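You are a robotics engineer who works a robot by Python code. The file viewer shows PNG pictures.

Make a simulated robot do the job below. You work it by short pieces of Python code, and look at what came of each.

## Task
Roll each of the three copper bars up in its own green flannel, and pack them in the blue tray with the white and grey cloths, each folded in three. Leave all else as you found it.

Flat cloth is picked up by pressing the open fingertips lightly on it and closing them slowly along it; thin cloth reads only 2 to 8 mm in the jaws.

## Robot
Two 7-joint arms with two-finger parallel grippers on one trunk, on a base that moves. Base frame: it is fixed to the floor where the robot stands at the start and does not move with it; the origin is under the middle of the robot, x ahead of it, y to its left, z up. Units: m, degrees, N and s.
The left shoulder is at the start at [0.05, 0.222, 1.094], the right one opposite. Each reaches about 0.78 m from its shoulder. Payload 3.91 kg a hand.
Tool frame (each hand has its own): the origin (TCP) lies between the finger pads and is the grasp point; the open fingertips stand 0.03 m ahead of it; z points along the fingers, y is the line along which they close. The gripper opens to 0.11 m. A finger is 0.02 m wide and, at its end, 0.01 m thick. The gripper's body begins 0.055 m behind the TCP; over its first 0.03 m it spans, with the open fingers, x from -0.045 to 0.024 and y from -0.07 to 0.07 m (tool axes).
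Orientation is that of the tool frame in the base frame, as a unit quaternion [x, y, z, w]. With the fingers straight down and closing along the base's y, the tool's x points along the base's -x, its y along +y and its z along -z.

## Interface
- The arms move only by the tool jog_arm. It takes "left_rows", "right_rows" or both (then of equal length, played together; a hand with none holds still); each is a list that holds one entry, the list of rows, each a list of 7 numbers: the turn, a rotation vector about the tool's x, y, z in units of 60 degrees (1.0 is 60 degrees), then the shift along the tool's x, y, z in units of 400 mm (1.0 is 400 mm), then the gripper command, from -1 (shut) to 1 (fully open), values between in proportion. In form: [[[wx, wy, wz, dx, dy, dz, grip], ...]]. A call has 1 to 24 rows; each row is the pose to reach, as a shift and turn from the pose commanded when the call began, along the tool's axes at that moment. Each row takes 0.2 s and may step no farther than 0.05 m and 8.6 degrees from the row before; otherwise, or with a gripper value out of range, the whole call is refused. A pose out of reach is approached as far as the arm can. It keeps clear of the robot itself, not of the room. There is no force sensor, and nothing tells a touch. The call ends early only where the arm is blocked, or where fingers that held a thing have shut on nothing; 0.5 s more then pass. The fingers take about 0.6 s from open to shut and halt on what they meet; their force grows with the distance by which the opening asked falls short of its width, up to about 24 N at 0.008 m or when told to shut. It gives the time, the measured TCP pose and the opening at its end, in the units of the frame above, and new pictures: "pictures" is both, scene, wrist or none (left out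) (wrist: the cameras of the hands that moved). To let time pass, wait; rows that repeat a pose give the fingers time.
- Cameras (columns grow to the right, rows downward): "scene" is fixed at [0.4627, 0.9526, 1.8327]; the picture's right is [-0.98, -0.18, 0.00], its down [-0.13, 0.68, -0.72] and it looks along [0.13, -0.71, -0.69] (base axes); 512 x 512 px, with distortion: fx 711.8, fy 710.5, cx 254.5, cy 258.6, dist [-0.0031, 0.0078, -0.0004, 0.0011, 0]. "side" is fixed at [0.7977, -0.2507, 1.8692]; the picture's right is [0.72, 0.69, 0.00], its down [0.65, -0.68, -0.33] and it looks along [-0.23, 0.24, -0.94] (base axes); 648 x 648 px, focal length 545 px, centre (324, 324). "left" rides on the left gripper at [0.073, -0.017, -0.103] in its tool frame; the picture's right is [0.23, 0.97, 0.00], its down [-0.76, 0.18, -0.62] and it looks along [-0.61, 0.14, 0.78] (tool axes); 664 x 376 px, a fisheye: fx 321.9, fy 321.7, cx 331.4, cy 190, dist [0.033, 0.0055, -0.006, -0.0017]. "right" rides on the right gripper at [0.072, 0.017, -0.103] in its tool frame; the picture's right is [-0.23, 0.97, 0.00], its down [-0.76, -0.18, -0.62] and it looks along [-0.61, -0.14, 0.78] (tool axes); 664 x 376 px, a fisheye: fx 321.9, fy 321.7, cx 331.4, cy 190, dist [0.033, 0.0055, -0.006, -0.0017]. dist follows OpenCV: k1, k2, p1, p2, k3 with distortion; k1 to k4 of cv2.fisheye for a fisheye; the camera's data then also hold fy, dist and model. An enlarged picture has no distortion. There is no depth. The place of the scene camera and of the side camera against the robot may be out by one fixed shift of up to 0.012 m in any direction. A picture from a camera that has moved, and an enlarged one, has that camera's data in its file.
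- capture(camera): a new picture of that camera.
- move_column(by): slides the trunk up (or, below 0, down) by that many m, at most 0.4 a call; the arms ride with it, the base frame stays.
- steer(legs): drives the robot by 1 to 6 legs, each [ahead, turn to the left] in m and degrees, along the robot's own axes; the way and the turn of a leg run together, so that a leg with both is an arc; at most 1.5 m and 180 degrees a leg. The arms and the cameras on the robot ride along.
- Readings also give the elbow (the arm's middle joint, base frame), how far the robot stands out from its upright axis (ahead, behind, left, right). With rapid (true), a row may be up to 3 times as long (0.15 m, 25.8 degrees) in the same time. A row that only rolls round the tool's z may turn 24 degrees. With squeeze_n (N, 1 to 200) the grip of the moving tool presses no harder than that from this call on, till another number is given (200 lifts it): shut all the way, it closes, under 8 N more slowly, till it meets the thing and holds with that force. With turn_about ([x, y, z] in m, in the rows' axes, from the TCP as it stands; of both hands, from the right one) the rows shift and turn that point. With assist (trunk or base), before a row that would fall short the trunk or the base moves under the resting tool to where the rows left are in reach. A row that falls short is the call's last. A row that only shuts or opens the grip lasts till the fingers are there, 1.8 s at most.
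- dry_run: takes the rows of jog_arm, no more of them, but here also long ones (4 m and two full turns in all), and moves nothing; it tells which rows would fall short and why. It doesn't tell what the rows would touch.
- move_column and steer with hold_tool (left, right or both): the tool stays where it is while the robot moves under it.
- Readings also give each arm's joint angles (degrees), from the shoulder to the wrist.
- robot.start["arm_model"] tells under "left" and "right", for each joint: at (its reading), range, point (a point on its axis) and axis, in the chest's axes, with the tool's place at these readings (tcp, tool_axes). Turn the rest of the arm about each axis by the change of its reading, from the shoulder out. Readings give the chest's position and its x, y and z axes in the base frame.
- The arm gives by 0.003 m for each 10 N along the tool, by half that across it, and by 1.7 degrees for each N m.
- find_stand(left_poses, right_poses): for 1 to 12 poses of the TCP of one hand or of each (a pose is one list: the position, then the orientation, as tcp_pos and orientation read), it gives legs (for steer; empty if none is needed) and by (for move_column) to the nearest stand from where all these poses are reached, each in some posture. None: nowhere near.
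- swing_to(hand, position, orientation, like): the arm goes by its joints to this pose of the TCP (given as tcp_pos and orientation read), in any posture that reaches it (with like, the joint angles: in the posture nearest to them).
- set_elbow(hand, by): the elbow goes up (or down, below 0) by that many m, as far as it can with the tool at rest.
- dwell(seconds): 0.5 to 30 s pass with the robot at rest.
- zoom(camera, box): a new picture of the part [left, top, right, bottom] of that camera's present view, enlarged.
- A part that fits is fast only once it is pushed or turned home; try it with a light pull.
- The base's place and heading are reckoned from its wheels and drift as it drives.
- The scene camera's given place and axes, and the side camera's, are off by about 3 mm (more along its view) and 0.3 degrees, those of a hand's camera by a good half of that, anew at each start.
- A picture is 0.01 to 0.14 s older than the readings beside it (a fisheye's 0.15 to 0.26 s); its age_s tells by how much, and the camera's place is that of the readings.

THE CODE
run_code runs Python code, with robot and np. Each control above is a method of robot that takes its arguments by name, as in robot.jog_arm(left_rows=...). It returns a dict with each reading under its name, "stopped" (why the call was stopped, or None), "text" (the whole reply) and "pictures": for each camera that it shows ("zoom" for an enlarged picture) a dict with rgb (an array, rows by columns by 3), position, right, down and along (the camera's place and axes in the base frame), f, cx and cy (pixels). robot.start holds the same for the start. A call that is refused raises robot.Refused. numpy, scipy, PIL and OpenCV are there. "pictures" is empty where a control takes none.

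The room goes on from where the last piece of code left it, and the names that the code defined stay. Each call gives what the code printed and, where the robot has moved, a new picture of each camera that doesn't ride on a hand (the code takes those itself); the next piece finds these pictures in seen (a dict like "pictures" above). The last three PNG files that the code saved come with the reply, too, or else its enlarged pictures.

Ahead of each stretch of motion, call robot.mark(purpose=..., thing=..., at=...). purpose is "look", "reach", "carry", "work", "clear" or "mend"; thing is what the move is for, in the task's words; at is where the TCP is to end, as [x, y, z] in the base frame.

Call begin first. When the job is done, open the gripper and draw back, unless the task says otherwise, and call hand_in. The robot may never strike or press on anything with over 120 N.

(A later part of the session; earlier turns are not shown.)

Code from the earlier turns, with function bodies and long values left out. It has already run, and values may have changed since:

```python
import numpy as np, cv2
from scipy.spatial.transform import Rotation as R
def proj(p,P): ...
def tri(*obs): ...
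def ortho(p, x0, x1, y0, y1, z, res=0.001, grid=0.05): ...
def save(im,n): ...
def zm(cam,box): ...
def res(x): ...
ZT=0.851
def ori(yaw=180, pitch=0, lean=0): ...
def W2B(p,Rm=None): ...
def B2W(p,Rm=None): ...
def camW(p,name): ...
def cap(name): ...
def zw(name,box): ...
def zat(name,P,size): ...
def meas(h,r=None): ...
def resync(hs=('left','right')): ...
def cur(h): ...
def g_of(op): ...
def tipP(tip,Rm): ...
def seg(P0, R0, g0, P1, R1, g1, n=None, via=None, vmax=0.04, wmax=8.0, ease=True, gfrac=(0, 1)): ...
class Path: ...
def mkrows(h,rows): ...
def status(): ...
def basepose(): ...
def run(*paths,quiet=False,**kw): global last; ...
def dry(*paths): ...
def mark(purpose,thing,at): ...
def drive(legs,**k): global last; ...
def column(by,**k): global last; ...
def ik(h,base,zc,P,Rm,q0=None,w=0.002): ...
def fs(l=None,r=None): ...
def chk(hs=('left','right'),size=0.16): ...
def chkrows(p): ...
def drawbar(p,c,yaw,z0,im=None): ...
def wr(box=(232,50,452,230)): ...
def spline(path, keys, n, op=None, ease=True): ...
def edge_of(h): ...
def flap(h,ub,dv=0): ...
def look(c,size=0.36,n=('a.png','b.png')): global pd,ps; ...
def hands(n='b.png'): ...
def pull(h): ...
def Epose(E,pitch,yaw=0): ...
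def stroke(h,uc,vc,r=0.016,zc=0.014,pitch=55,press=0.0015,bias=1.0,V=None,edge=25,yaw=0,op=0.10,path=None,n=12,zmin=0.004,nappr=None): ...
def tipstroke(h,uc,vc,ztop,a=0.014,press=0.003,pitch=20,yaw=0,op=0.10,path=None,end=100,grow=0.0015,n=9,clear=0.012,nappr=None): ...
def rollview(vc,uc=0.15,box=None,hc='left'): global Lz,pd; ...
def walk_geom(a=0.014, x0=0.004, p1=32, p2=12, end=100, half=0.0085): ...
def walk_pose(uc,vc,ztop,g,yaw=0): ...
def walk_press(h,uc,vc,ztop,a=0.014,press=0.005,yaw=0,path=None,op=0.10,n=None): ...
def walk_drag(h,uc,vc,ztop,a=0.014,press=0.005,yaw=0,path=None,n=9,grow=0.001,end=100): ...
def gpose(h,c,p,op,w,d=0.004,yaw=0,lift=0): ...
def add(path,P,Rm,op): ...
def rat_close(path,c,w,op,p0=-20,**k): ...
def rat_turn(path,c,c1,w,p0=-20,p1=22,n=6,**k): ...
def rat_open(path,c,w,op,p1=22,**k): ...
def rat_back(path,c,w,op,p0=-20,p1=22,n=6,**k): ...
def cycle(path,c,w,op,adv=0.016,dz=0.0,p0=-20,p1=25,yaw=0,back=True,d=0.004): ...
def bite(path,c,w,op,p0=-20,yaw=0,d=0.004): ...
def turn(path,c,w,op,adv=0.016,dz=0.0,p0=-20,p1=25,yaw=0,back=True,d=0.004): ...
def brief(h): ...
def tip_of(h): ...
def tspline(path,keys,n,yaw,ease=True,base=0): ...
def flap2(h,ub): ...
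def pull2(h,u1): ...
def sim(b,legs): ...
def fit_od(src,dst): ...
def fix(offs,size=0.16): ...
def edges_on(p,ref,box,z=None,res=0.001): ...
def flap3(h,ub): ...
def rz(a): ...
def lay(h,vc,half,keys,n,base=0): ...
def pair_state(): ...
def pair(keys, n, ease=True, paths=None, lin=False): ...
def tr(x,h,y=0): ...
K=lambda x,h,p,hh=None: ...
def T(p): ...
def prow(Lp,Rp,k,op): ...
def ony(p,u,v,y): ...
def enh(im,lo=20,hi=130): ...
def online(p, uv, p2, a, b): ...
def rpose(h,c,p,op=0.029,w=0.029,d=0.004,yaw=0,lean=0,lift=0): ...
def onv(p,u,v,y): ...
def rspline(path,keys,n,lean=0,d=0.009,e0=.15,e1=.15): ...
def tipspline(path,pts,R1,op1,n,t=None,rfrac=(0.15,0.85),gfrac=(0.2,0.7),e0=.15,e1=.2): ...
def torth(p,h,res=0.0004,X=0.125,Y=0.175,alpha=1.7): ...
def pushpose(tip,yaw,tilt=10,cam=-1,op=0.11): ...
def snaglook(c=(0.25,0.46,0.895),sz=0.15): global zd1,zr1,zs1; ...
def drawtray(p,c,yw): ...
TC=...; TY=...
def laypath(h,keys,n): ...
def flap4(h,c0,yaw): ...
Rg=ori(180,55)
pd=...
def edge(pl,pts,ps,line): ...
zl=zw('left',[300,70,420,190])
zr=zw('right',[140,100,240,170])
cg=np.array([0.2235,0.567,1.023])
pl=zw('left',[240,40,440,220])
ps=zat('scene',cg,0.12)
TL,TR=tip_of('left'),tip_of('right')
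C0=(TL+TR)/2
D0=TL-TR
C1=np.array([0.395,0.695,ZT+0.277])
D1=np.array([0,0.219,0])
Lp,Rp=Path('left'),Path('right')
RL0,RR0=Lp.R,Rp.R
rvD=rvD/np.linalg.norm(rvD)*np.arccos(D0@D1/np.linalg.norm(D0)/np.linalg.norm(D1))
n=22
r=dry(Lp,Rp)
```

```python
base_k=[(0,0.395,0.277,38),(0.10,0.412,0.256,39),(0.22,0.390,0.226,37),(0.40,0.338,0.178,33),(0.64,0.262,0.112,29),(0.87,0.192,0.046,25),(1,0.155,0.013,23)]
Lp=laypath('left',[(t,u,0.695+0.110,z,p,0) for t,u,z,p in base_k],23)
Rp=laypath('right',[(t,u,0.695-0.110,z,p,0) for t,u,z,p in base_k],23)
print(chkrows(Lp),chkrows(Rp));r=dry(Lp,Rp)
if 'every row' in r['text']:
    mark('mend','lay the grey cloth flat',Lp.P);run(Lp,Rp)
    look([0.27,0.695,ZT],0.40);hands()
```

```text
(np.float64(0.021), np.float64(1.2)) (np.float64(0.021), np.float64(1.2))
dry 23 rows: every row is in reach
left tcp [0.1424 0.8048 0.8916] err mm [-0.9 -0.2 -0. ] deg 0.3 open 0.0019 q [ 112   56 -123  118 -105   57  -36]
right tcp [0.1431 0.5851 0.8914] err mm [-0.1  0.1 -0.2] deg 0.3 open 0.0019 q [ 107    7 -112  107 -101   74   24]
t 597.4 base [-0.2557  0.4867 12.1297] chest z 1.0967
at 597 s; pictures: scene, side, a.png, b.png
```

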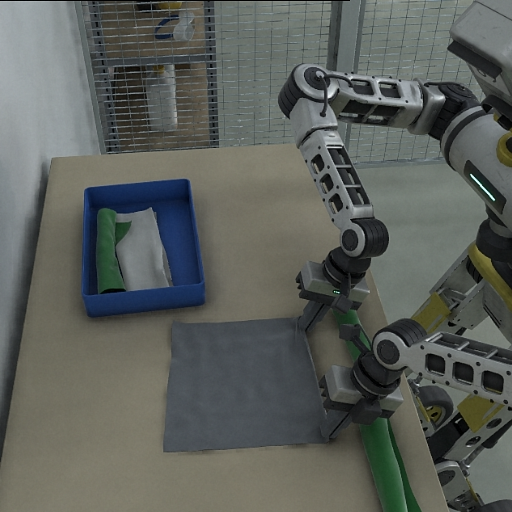

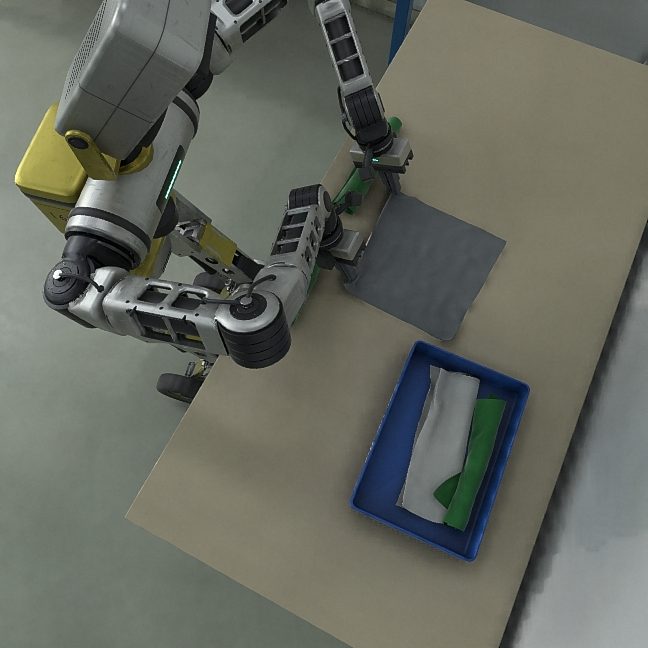

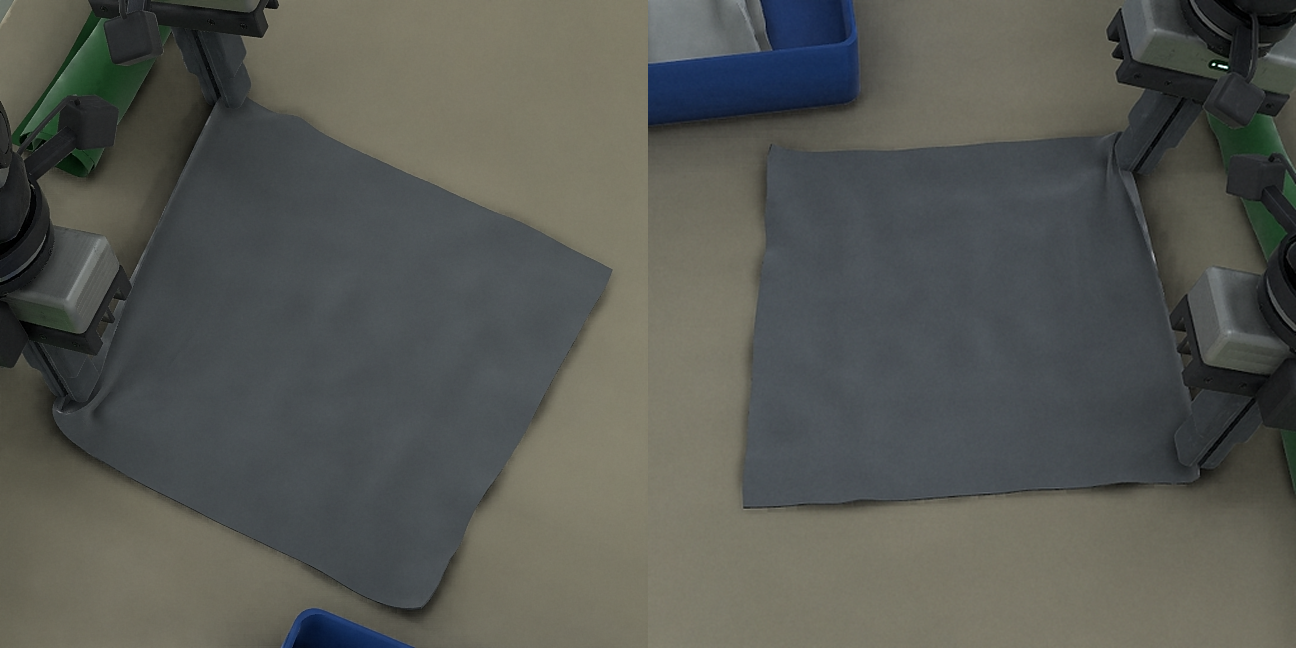

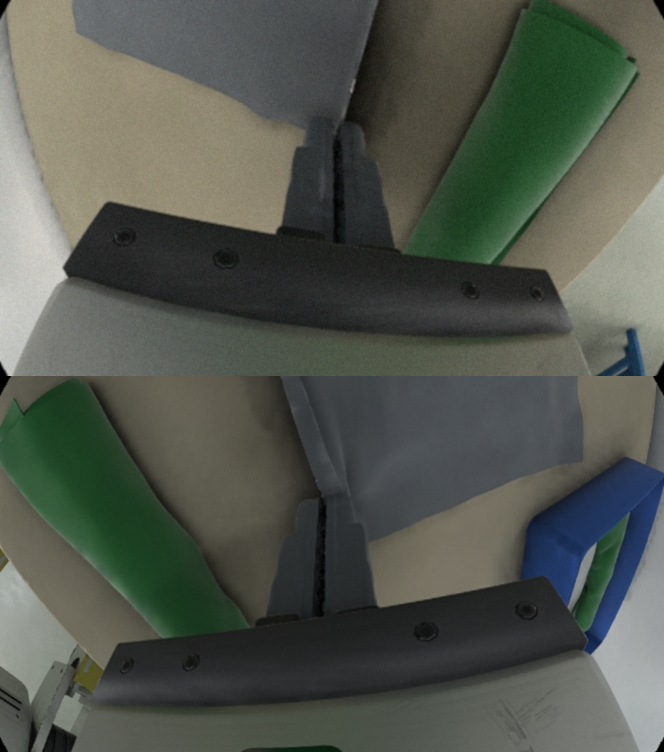

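```python
Lp=Path('left').by([0,0,0.002],op=0.022,n=2).by([-0.018,0.003,0.004],Rm=ori(90,15),n=4)
Rp=Path('right').by([0,0,0.002],op=0.022,n=2).by([-0.020,-0.012,0.004],Rm=ori(-90,15),n=4)
tipspline(Lp,[[0.14,0.812,ZT+0.055],[0.19,0.81,ZT+0.065],[0.224,0.803,ZT+0.045]],ori(90),0.04,9)
tipspline(Rp,[[0.14,0.568,ZT+0.055],[0.19,0.572,ZT+0.065],[0.224,0.577,ZT+0.045]],ori(-90),0.04,9)
print(chkrows(Lp),chkrows(Rp));r=dry(Lp,Rp)
if 'every row' in r['text']:
    mark('clear','grey cloth',Lp.P);run(Lp,Rp)
    look([0.27,0.695,ZT],0.40)
    save(cv2.convertScaleAbs(np.hstack([ortho(p,0.10,0.44,0.52,0.86,ZT+0.001,res=0.0005,grid=0.02) for p in(pd,ps)]),alpha=1.5),'b.png')
    save(cv2.convertScaleAbs(np.hstack([ortho(cap(p),0.10,0.44,0.52,0.86,ZT+0.001,res=0.0005,grid=0.02) for p in('left','right')]),alpha=1.5),'c.png')
```

```text
(np.float64(0.024), np.float64(4.3)) (np.float64(0.023), np.float64(4.3))
dry 15 rows: every row is in reach
left tcp [0.2228 0.8025 0.9261] err mm [-1.2 -0.5  0.1] deg 0.2 open 0.0397 q [ 108   32 -116   76  -71   78  -64]
right tcp [0.2236 0.577  0.9262] err mm [-0.4  0.   0.2] deg 0.3 open 0.04 q [ 102   11 -104   76  -76   82  -15]
t 601.3 base [-0.2557  0.4867 12.1297] chest z 1.0961
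at 601 s; pictures: scene, side, a.png, b.png, c.png
```

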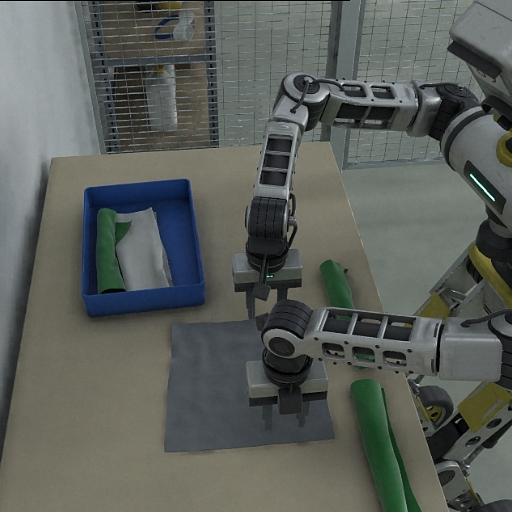

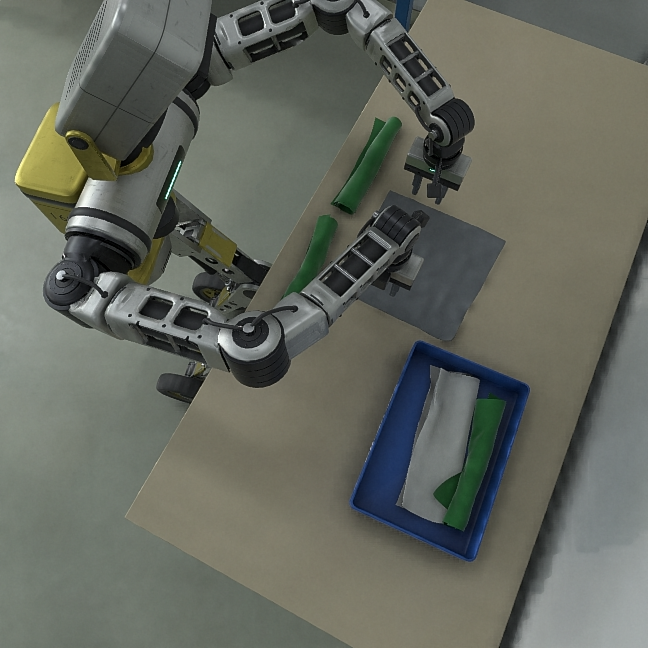

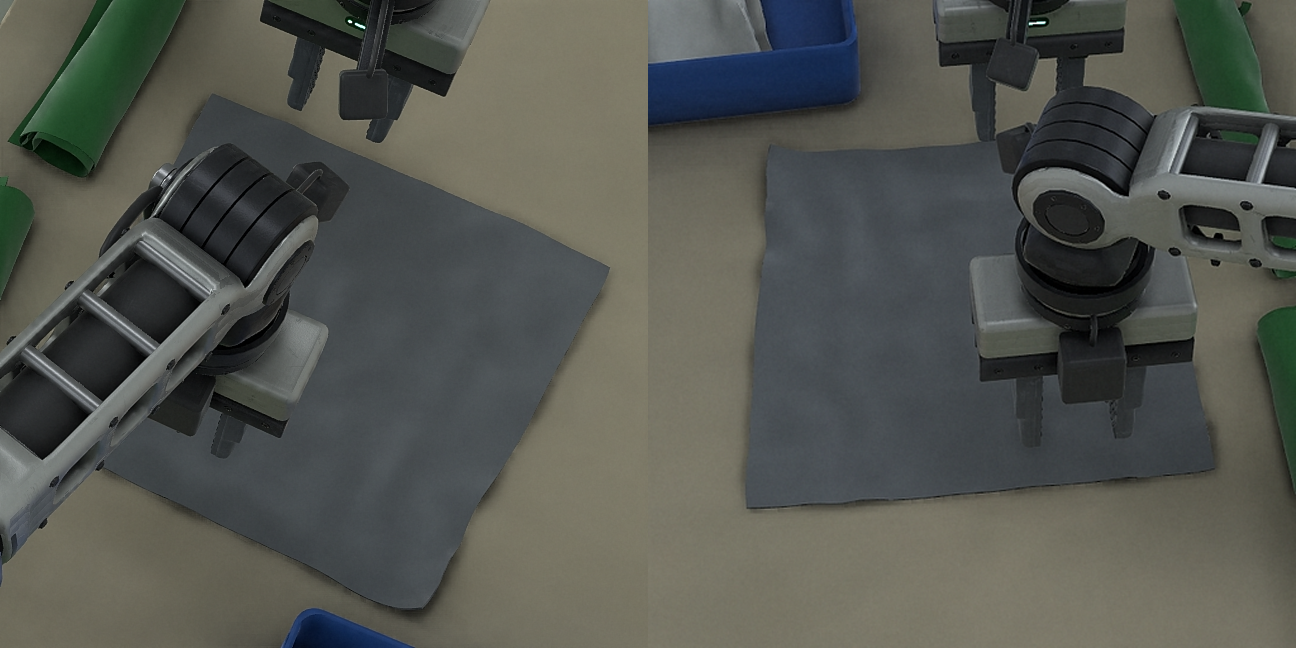

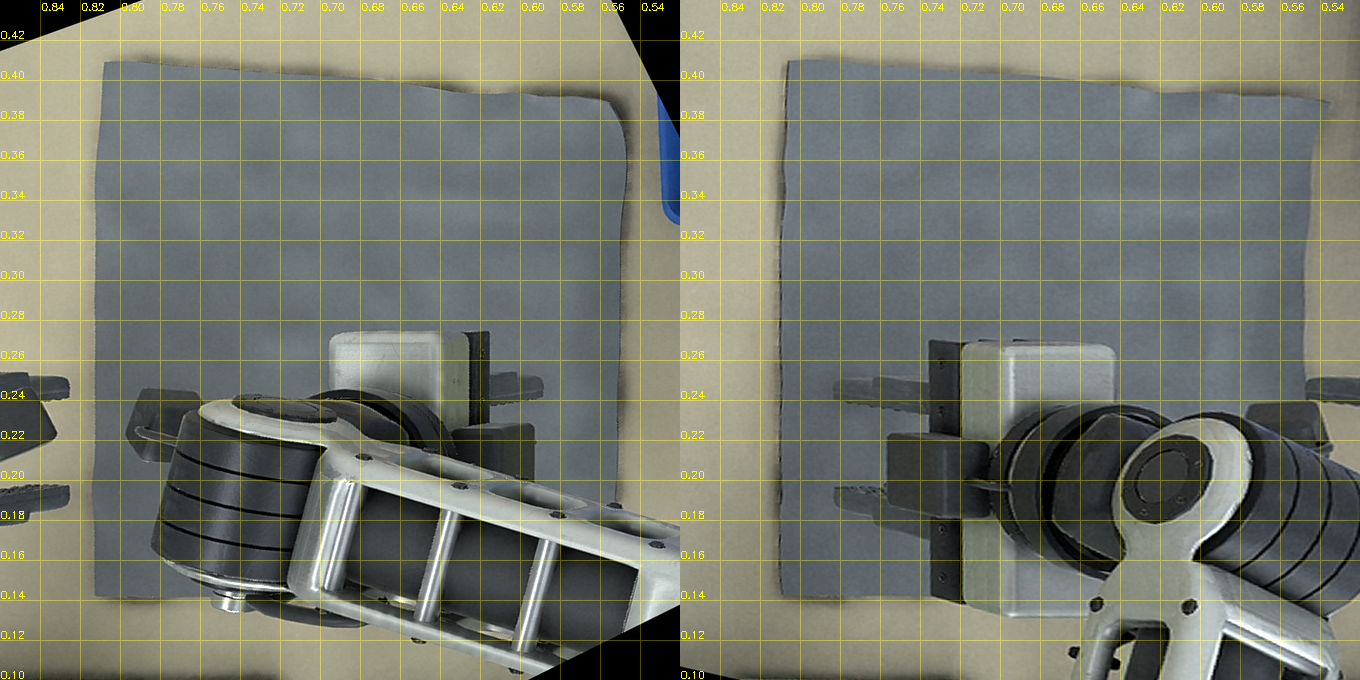

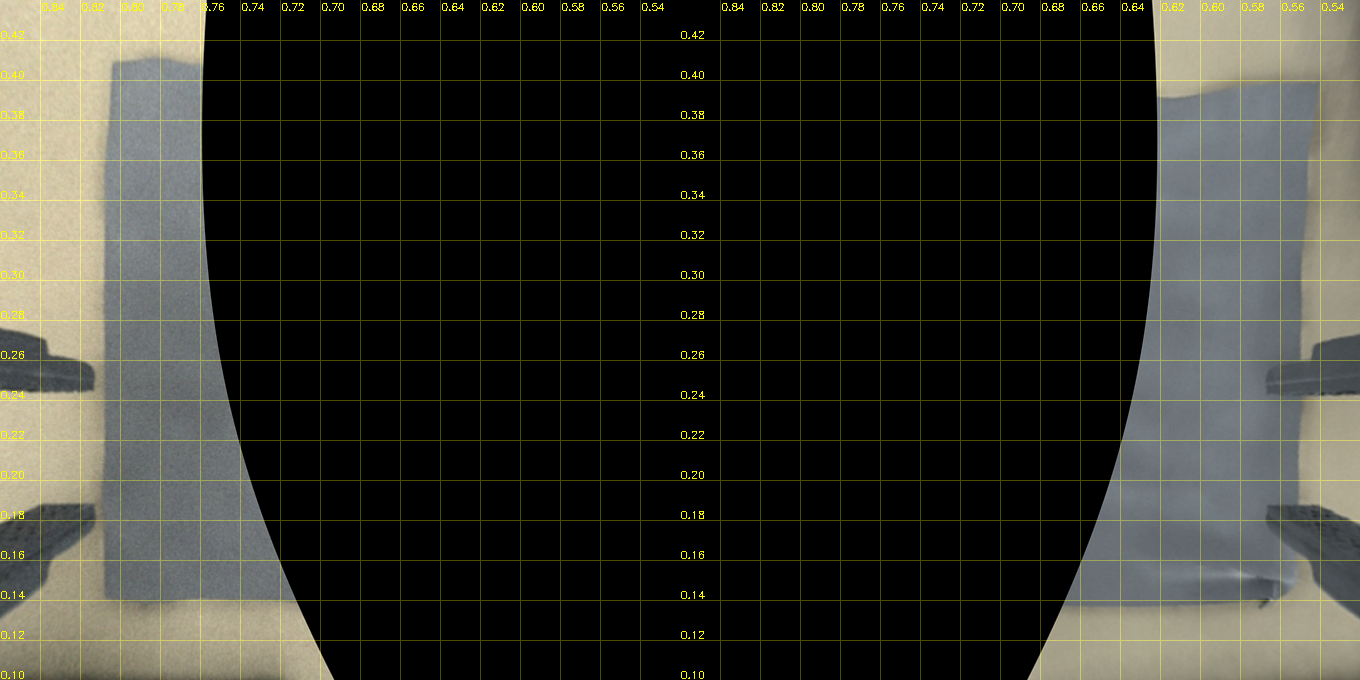

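```python
pr=cap('right');uv=proj(pr,[0.145,0.565,ZT])[0];print(uv)
save(cv2.convertScaleAbs(zm('right',[uv[0]-50,uv[1]-50,uv[0]+50,uv[1]+50])['rgb'],alpha=2),'a.png')
```

```text
[220.404  146.1723]
at 601 s; pictures: a.png
```

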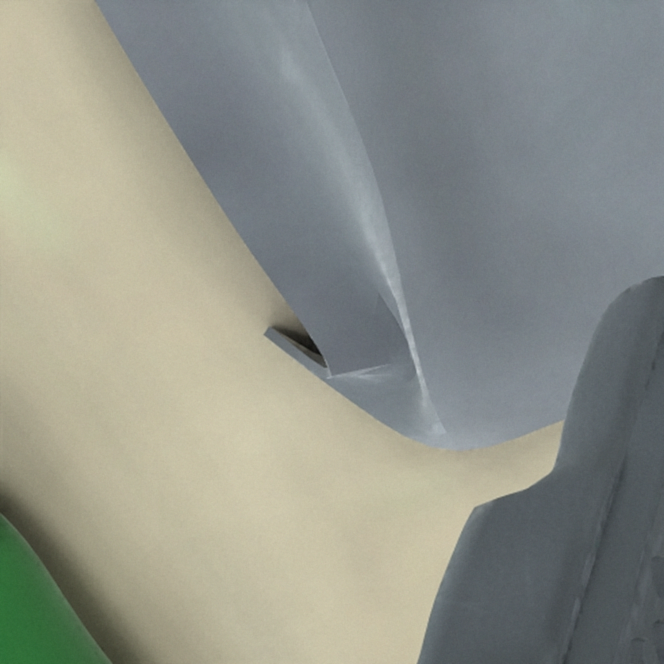

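```python
HG=0.1105
G=np.array([0.2245,0.6795,ZT,-2.8,0,HG])
s0=pair_state();Lp,Rp=pair([(0,s0),(1,G+[0,0,0.010,0,0,0])],3,ease=False)
for dz in (0.003,-0.0003,-0.0012): prow(Lp,Rp,G+[0,0,dz,0,0,0],0.04)
for i in range(1,9): prow(Lp,Rp,G+[0,0,-0.0012,0,0,0],0.04*(1-i/8))
Lp.hold(1);Rp.hold(1)
print(chkrows(Lp),chkrows(Rp));r=dry(Lp,Rp)
if 'every row' in r['text']:
    mark('reach','grey cloth',G[:3]+[0,0,0.029]);run(Lp,Rp);save(cv2.convertScaleAbs(wr(),alpha=1.4),'b.png')
print(sim(basepose(),[[0.10,-22]]))
```

```text
(np.float64(0.013), np.float64(0.9)) (np.float64(0.012), np.float64(0.9))
dry 15 rows: every row is in reach
left tcp [0.2282 0.7895 0.8816] err mm [-1.7 -0.3  1.8] deg 0.5 open 0.0025 q [ 104   30 -118   75  -73   73  -65]
right tcp [0.2193 0.5694 0.8821] err mm [0.2 0.3 2.3] deg 0.2 open 0.0025 q [  98   13 -106   79  -79   77  -10]
t 605.4 base [-0.2557  0.4867 12.1297] chest z 1.0971
   [-0.1563  0.4886 -9.8703]
[-0.1563  0.4886 -9.8703]
at 605 s; pictures: scene, side, b.png
```

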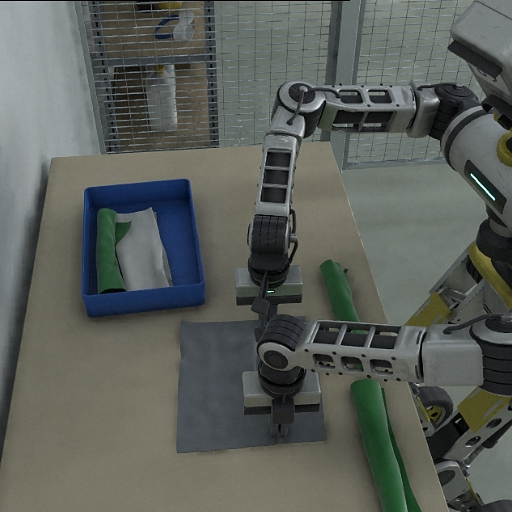

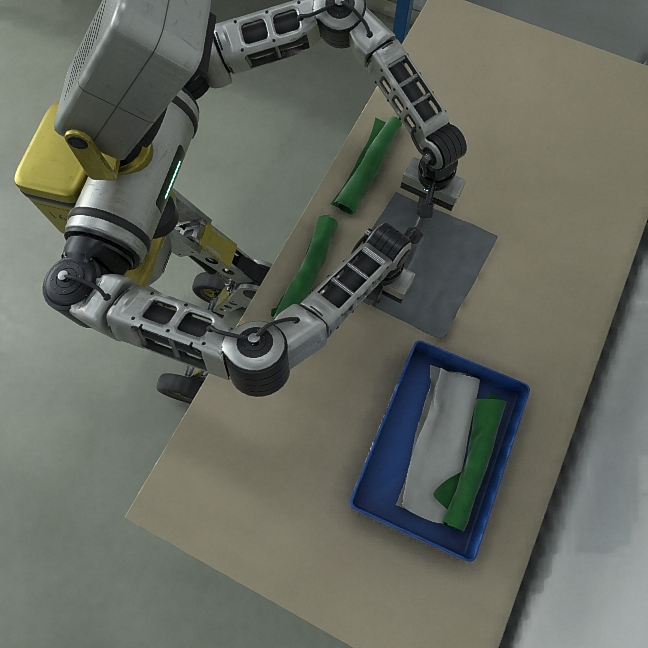

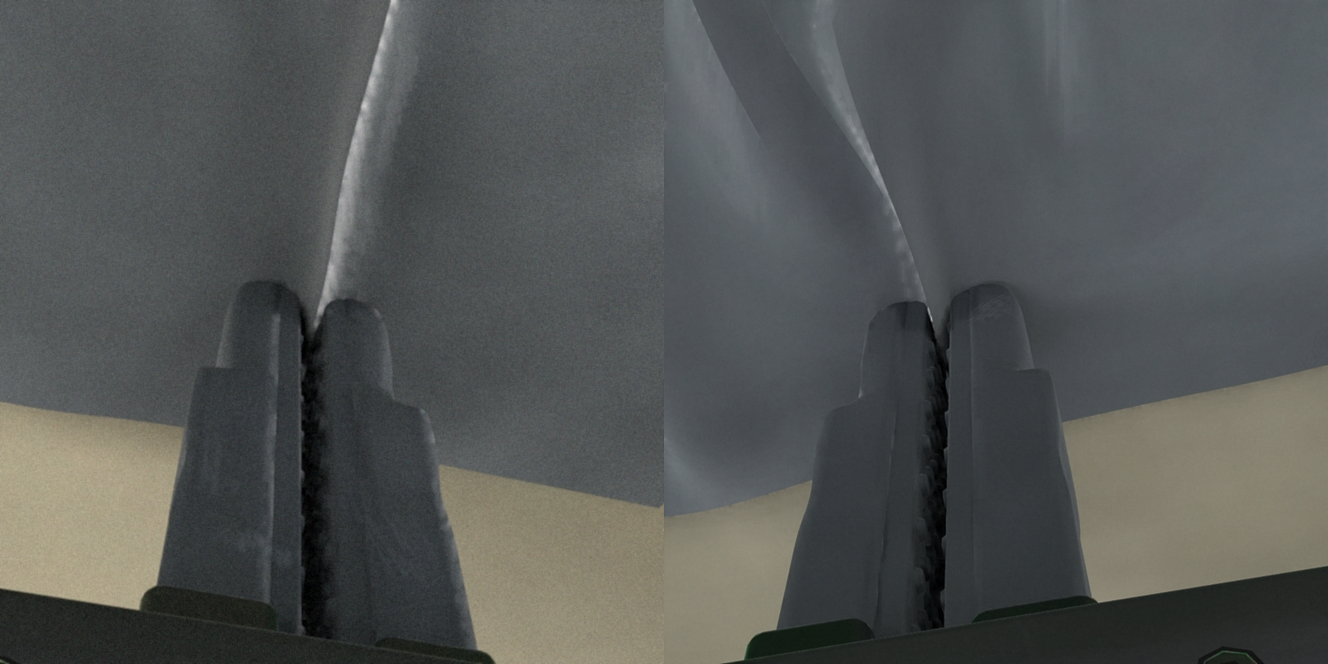

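```python
s0=pair_state();H=HG+0.001
keys=[(0,s0),(0.25,[0.238,0.68,ZT+0.085,-2.5,9,H]),(0.6,[0.275,0.665,ZT+0.215,5,24,H]),(1,[0.297,0.565,ZT+0.258,24.4,30,H])]
Lp,Rp=pair(keys,17)
print(chkrows(Lp),chkrows(Rp));r=dry(Lp,Rp)
if 'every row' in r['text']:
    mark('carry','grey cloth',tr(-0.075,0.271));run(Lp,Rp)
    look([0.3,0.56,ZT+0.15],0.5)
```

```text
(np.float64(0.03), np.float64(3.8)) (np.float64(0.031), np.float64(3.8))
dry 17 rows: every row is in reach
left tcp [0.2363 0.6609 1.1354] err mm [-1.   0.5  0.4] deg 0.3 open 0.0025 q [ 133   16 -111   84  -77   80  -15]
right tcp [0.3289 0.4572 1.1354] err mm [-0.5 -0.   0.4] deg 0.2 open 0.0025 q [120  34 -96  81 -85  80 -54]
t 609.3 base [-0.2557  0.4867 12.1297] chest z 1.0975
at 609 s; pictures: scene, side, a.png
```

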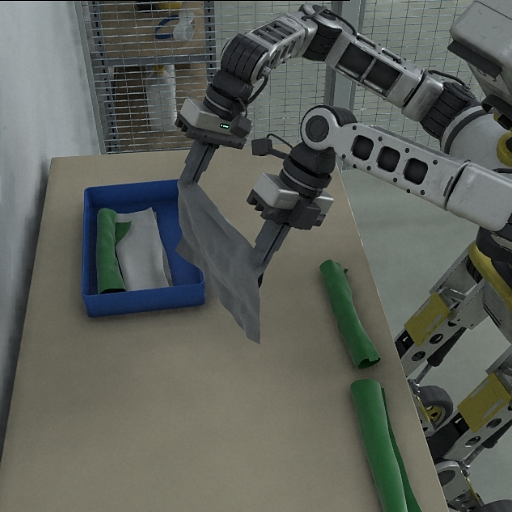

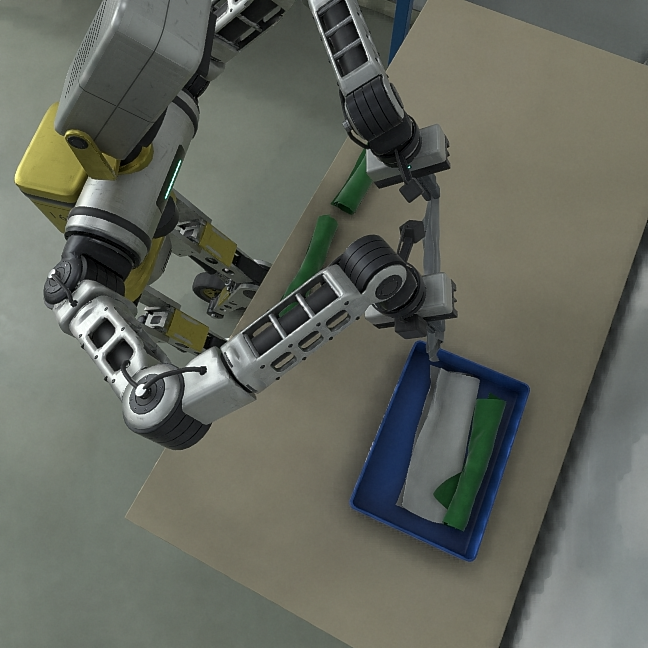

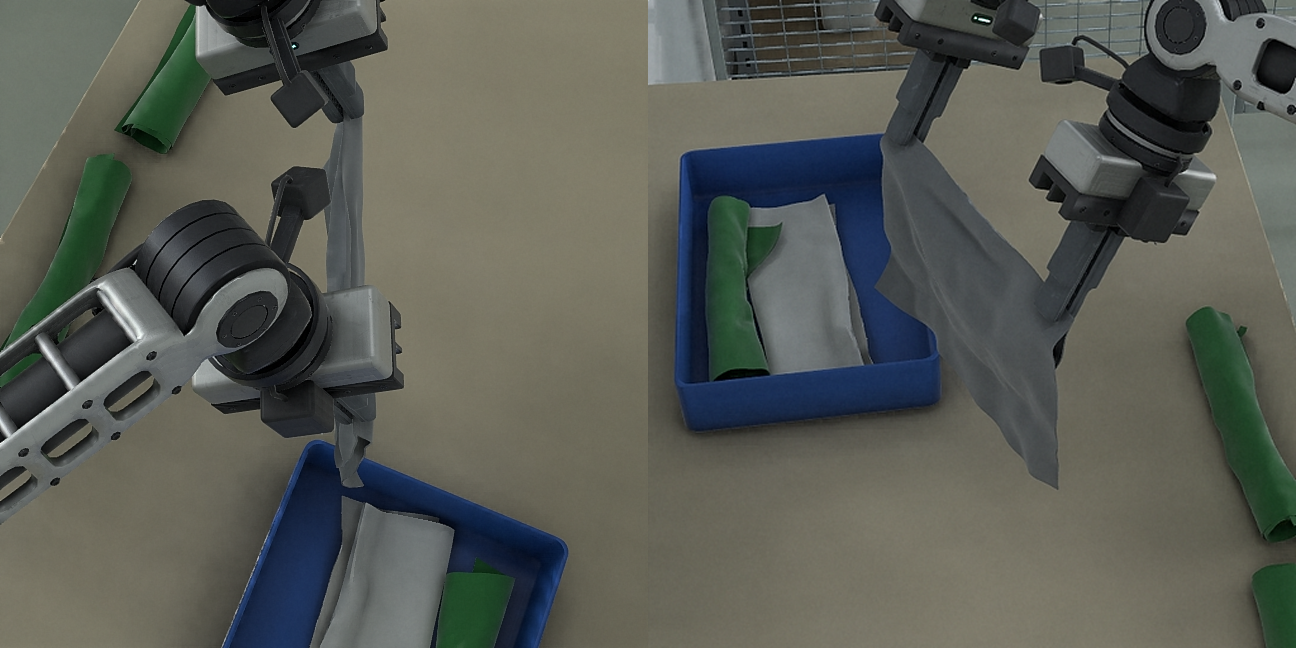

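```python
drive([[0.10,-22]]);save(chk(),'a.png');print(pair_state(),T(pair_state()[:3]))
save(np.vstack([drawtray(cap(h),TC,TY) for h in('left','right')]),'b.png')
```

```text
stopped None
left tcp [0.367  0.4759 1.1349] err mm [0. 0. 0.] deg 0.0 open 0.0025 q [ 133   16 -111   84  -77   80  -15]
right tcp [0.3809 0.2532 1.1351] err mm [0. 0. 0.] deg 0.0 open 0.0022 q [120  34 -96  81 -85  80 -53]
t 611.4 base [-0.1532  0.4915 -8.6703] chest z 1.0975
[ 0.3889  0.3654  1.109   3.5572 30.043   0.1117] [-0.0529  0.0172  0.254 ]
at 613 s; pictures: scene, side, a.png, b.png
```

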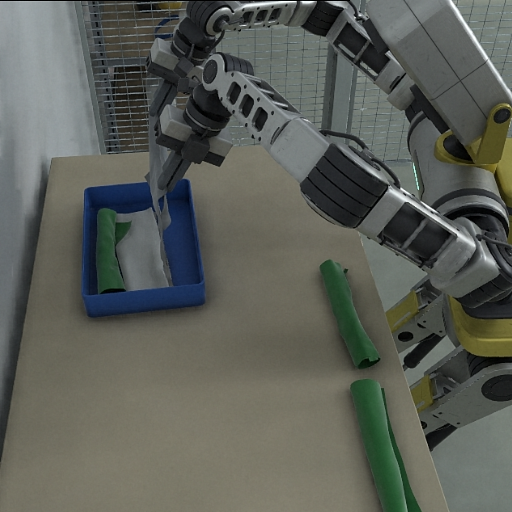

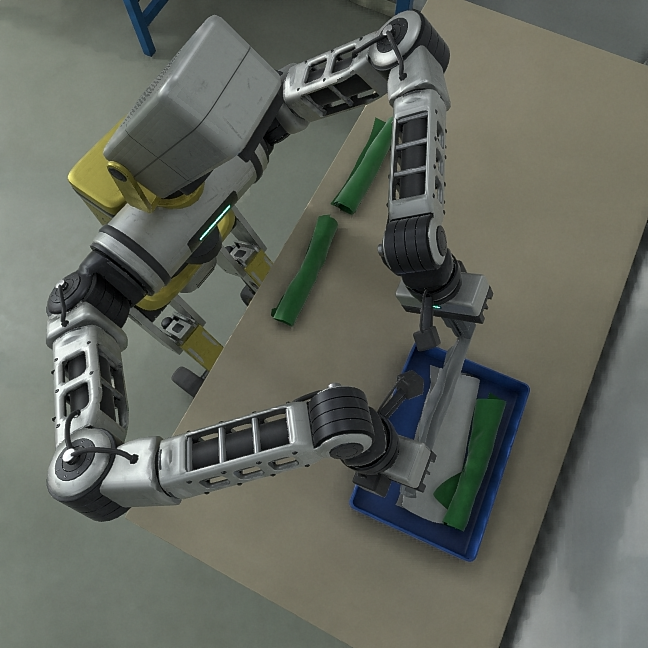

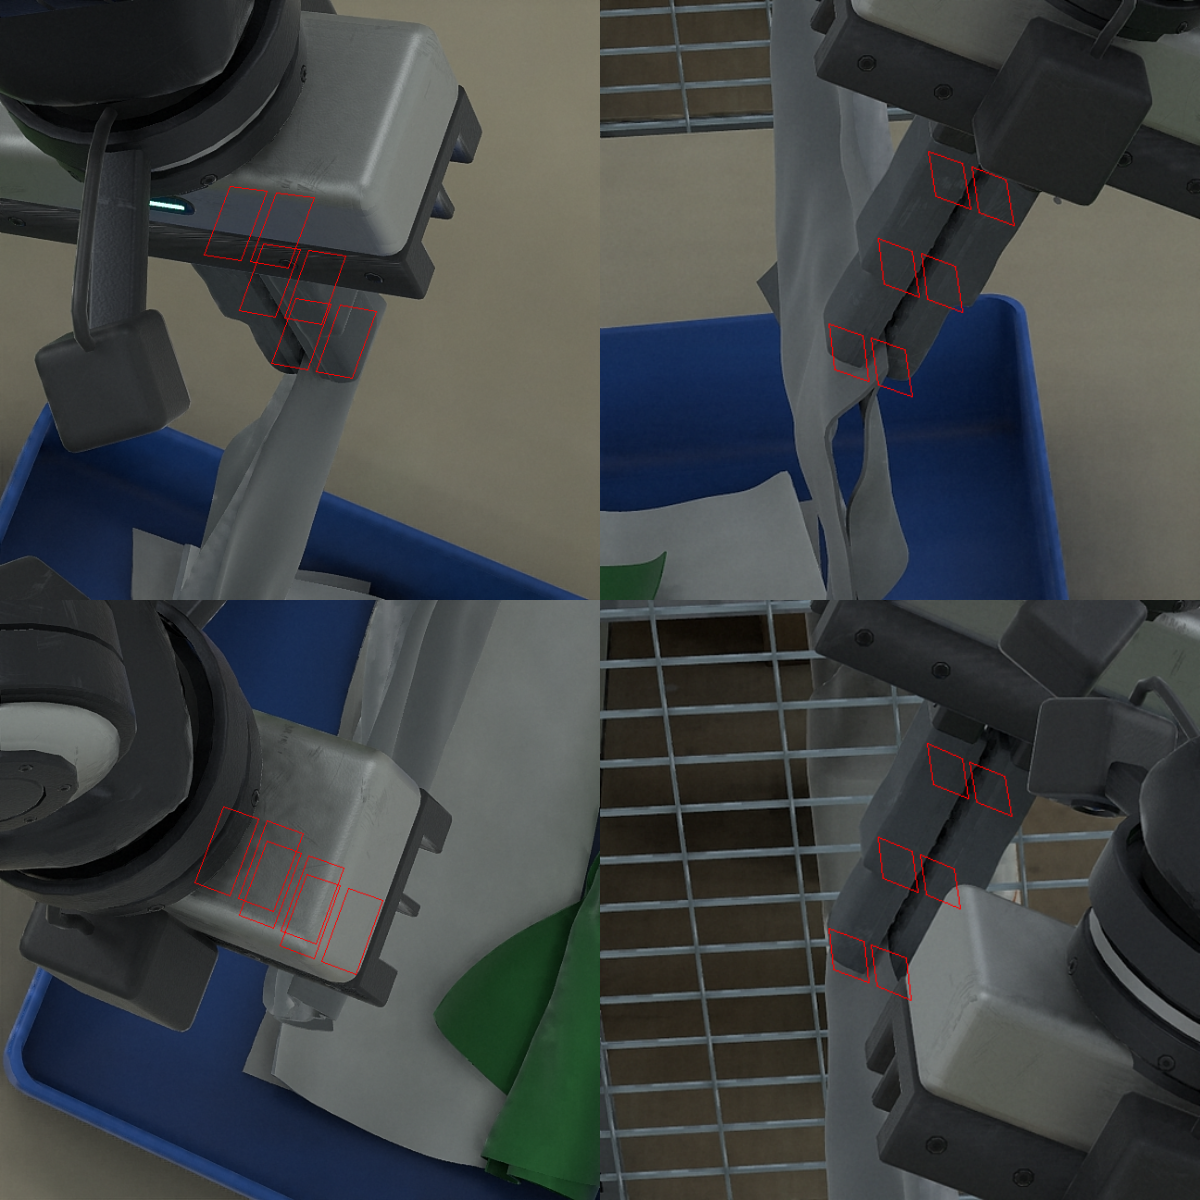

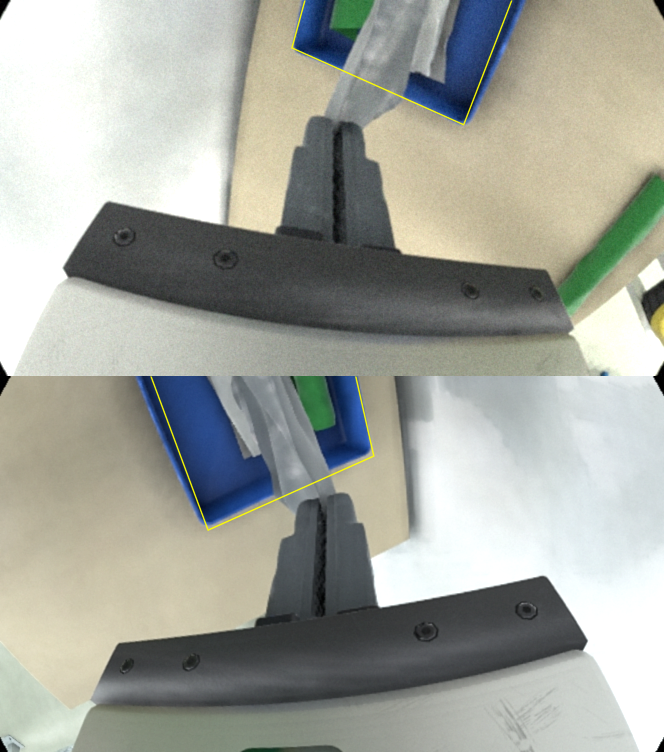

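```python
pd=zat('side',tr(-0.05,0.13),0.5);ps=zat('scene',tr(-0.05,0.13),0.42)
zl=zw('left',[290,0,520,160]);zr=zw('right',[160,0,390,160])
save(cv2.convertScaleAbs(np.hstack([pd['rgb'],cv2.resize(ps['rgb'],(648,648),interpolation=cv2.INTER_CUBIC)]),alpha=1.5),'a.png')
def hang(z):
    im=cv2.convertScaleAbs(z['rgb'],alpha=1.5).copy();S=pair_state();l=rz(S[3])@np.array([0,1.,0])
    for d in(0.069,0.158):
        pts=[S[:3]+l*t-[0,0,d] for t in np.linspace(-0.131,0.131,12)];cv2.polylines(im,[np.round(proj(z,pts)).astype(np.int32)],False,(255,255,0),1)
    return im
save(np.hstack([hang(zl),hang(zr),cv2.resize(hang(ps),(664,664))]),'b.png')
```

```text
at 613 s; pictures: a.png, b.png
```

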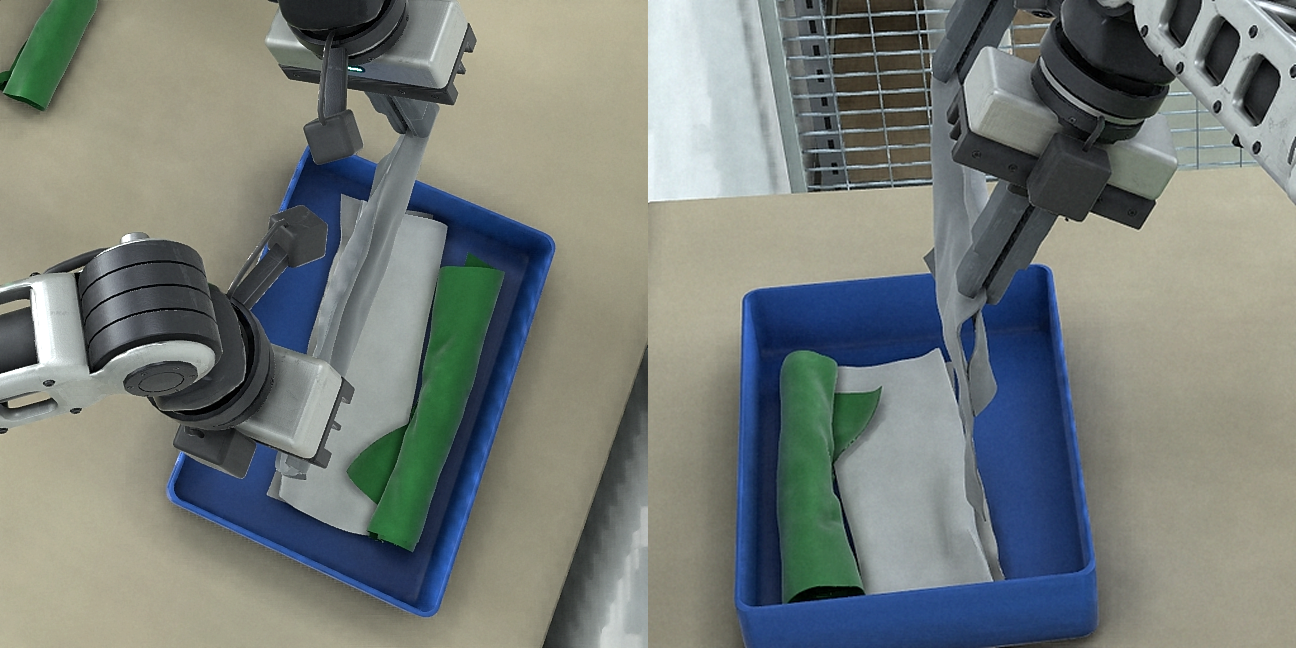

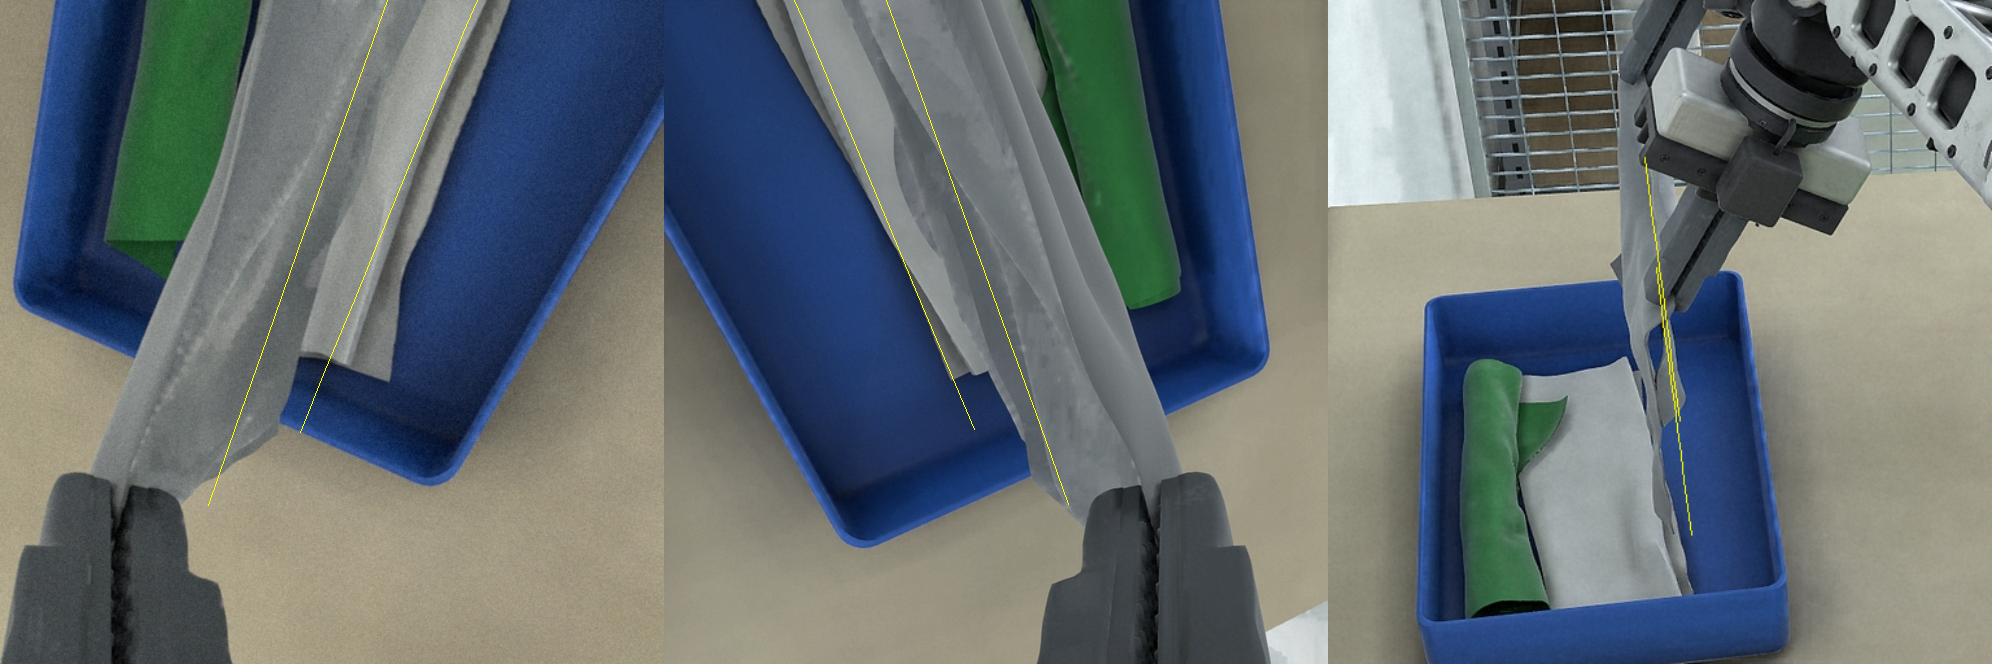

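```python
s0=pair_state()
keys=[(0,s0),(0.13,K(-0.072,0.232,30)),(0.33,K(-0.103,0.182,30)),(0.43,K(-0.097,0.158,30)),(0.73,K(-0.043,0.110,30)),(1,K(0.006,0.072,30))]
Lp,Rp=pair(keys,19)
print(chkrows(Lp),chkrows(Rp));r=dry(Lp,Rp)
if 'every row' in r['text']:
    mark('work','fold the grey cloth in three',tr(-0.009,0.097))
    run(Lp,Rp);look(tr(-0.03,0.03),0.42)
    zl=zw('left',[290,0,560,230]);zr=zw('right',[100,0,370,230]);save(cv2.convertScaleAbs(np.hstack([zl['rgb'],zr['rgb']]),alpha=1.6),'b.png')
```

```text
(np.float64(0.02), np.float64(0.5)) (np.float64(0.02), np.float64(0.5))
dry 19 rows: every row is in reach
left tcp [0.4292 0.4612 0.9529] err mm [ 0.3 -0.4 -0.1] deg 0.4 open 0.0025 q [ 114   11 -122   80  -92   62   -8]
right tcp [0.4386 0.2396 0.9528] err mm [ 0.4  0.9 -0.2] deg 0.1 open 0.0022 q [ 101   32 -103   77  -98   60  -51]
t 617.0 base [-0.1529  0.4916 -8.6703] chest z 1.0972
at 617 s; pictures: scene, side, a.png, b.png
```

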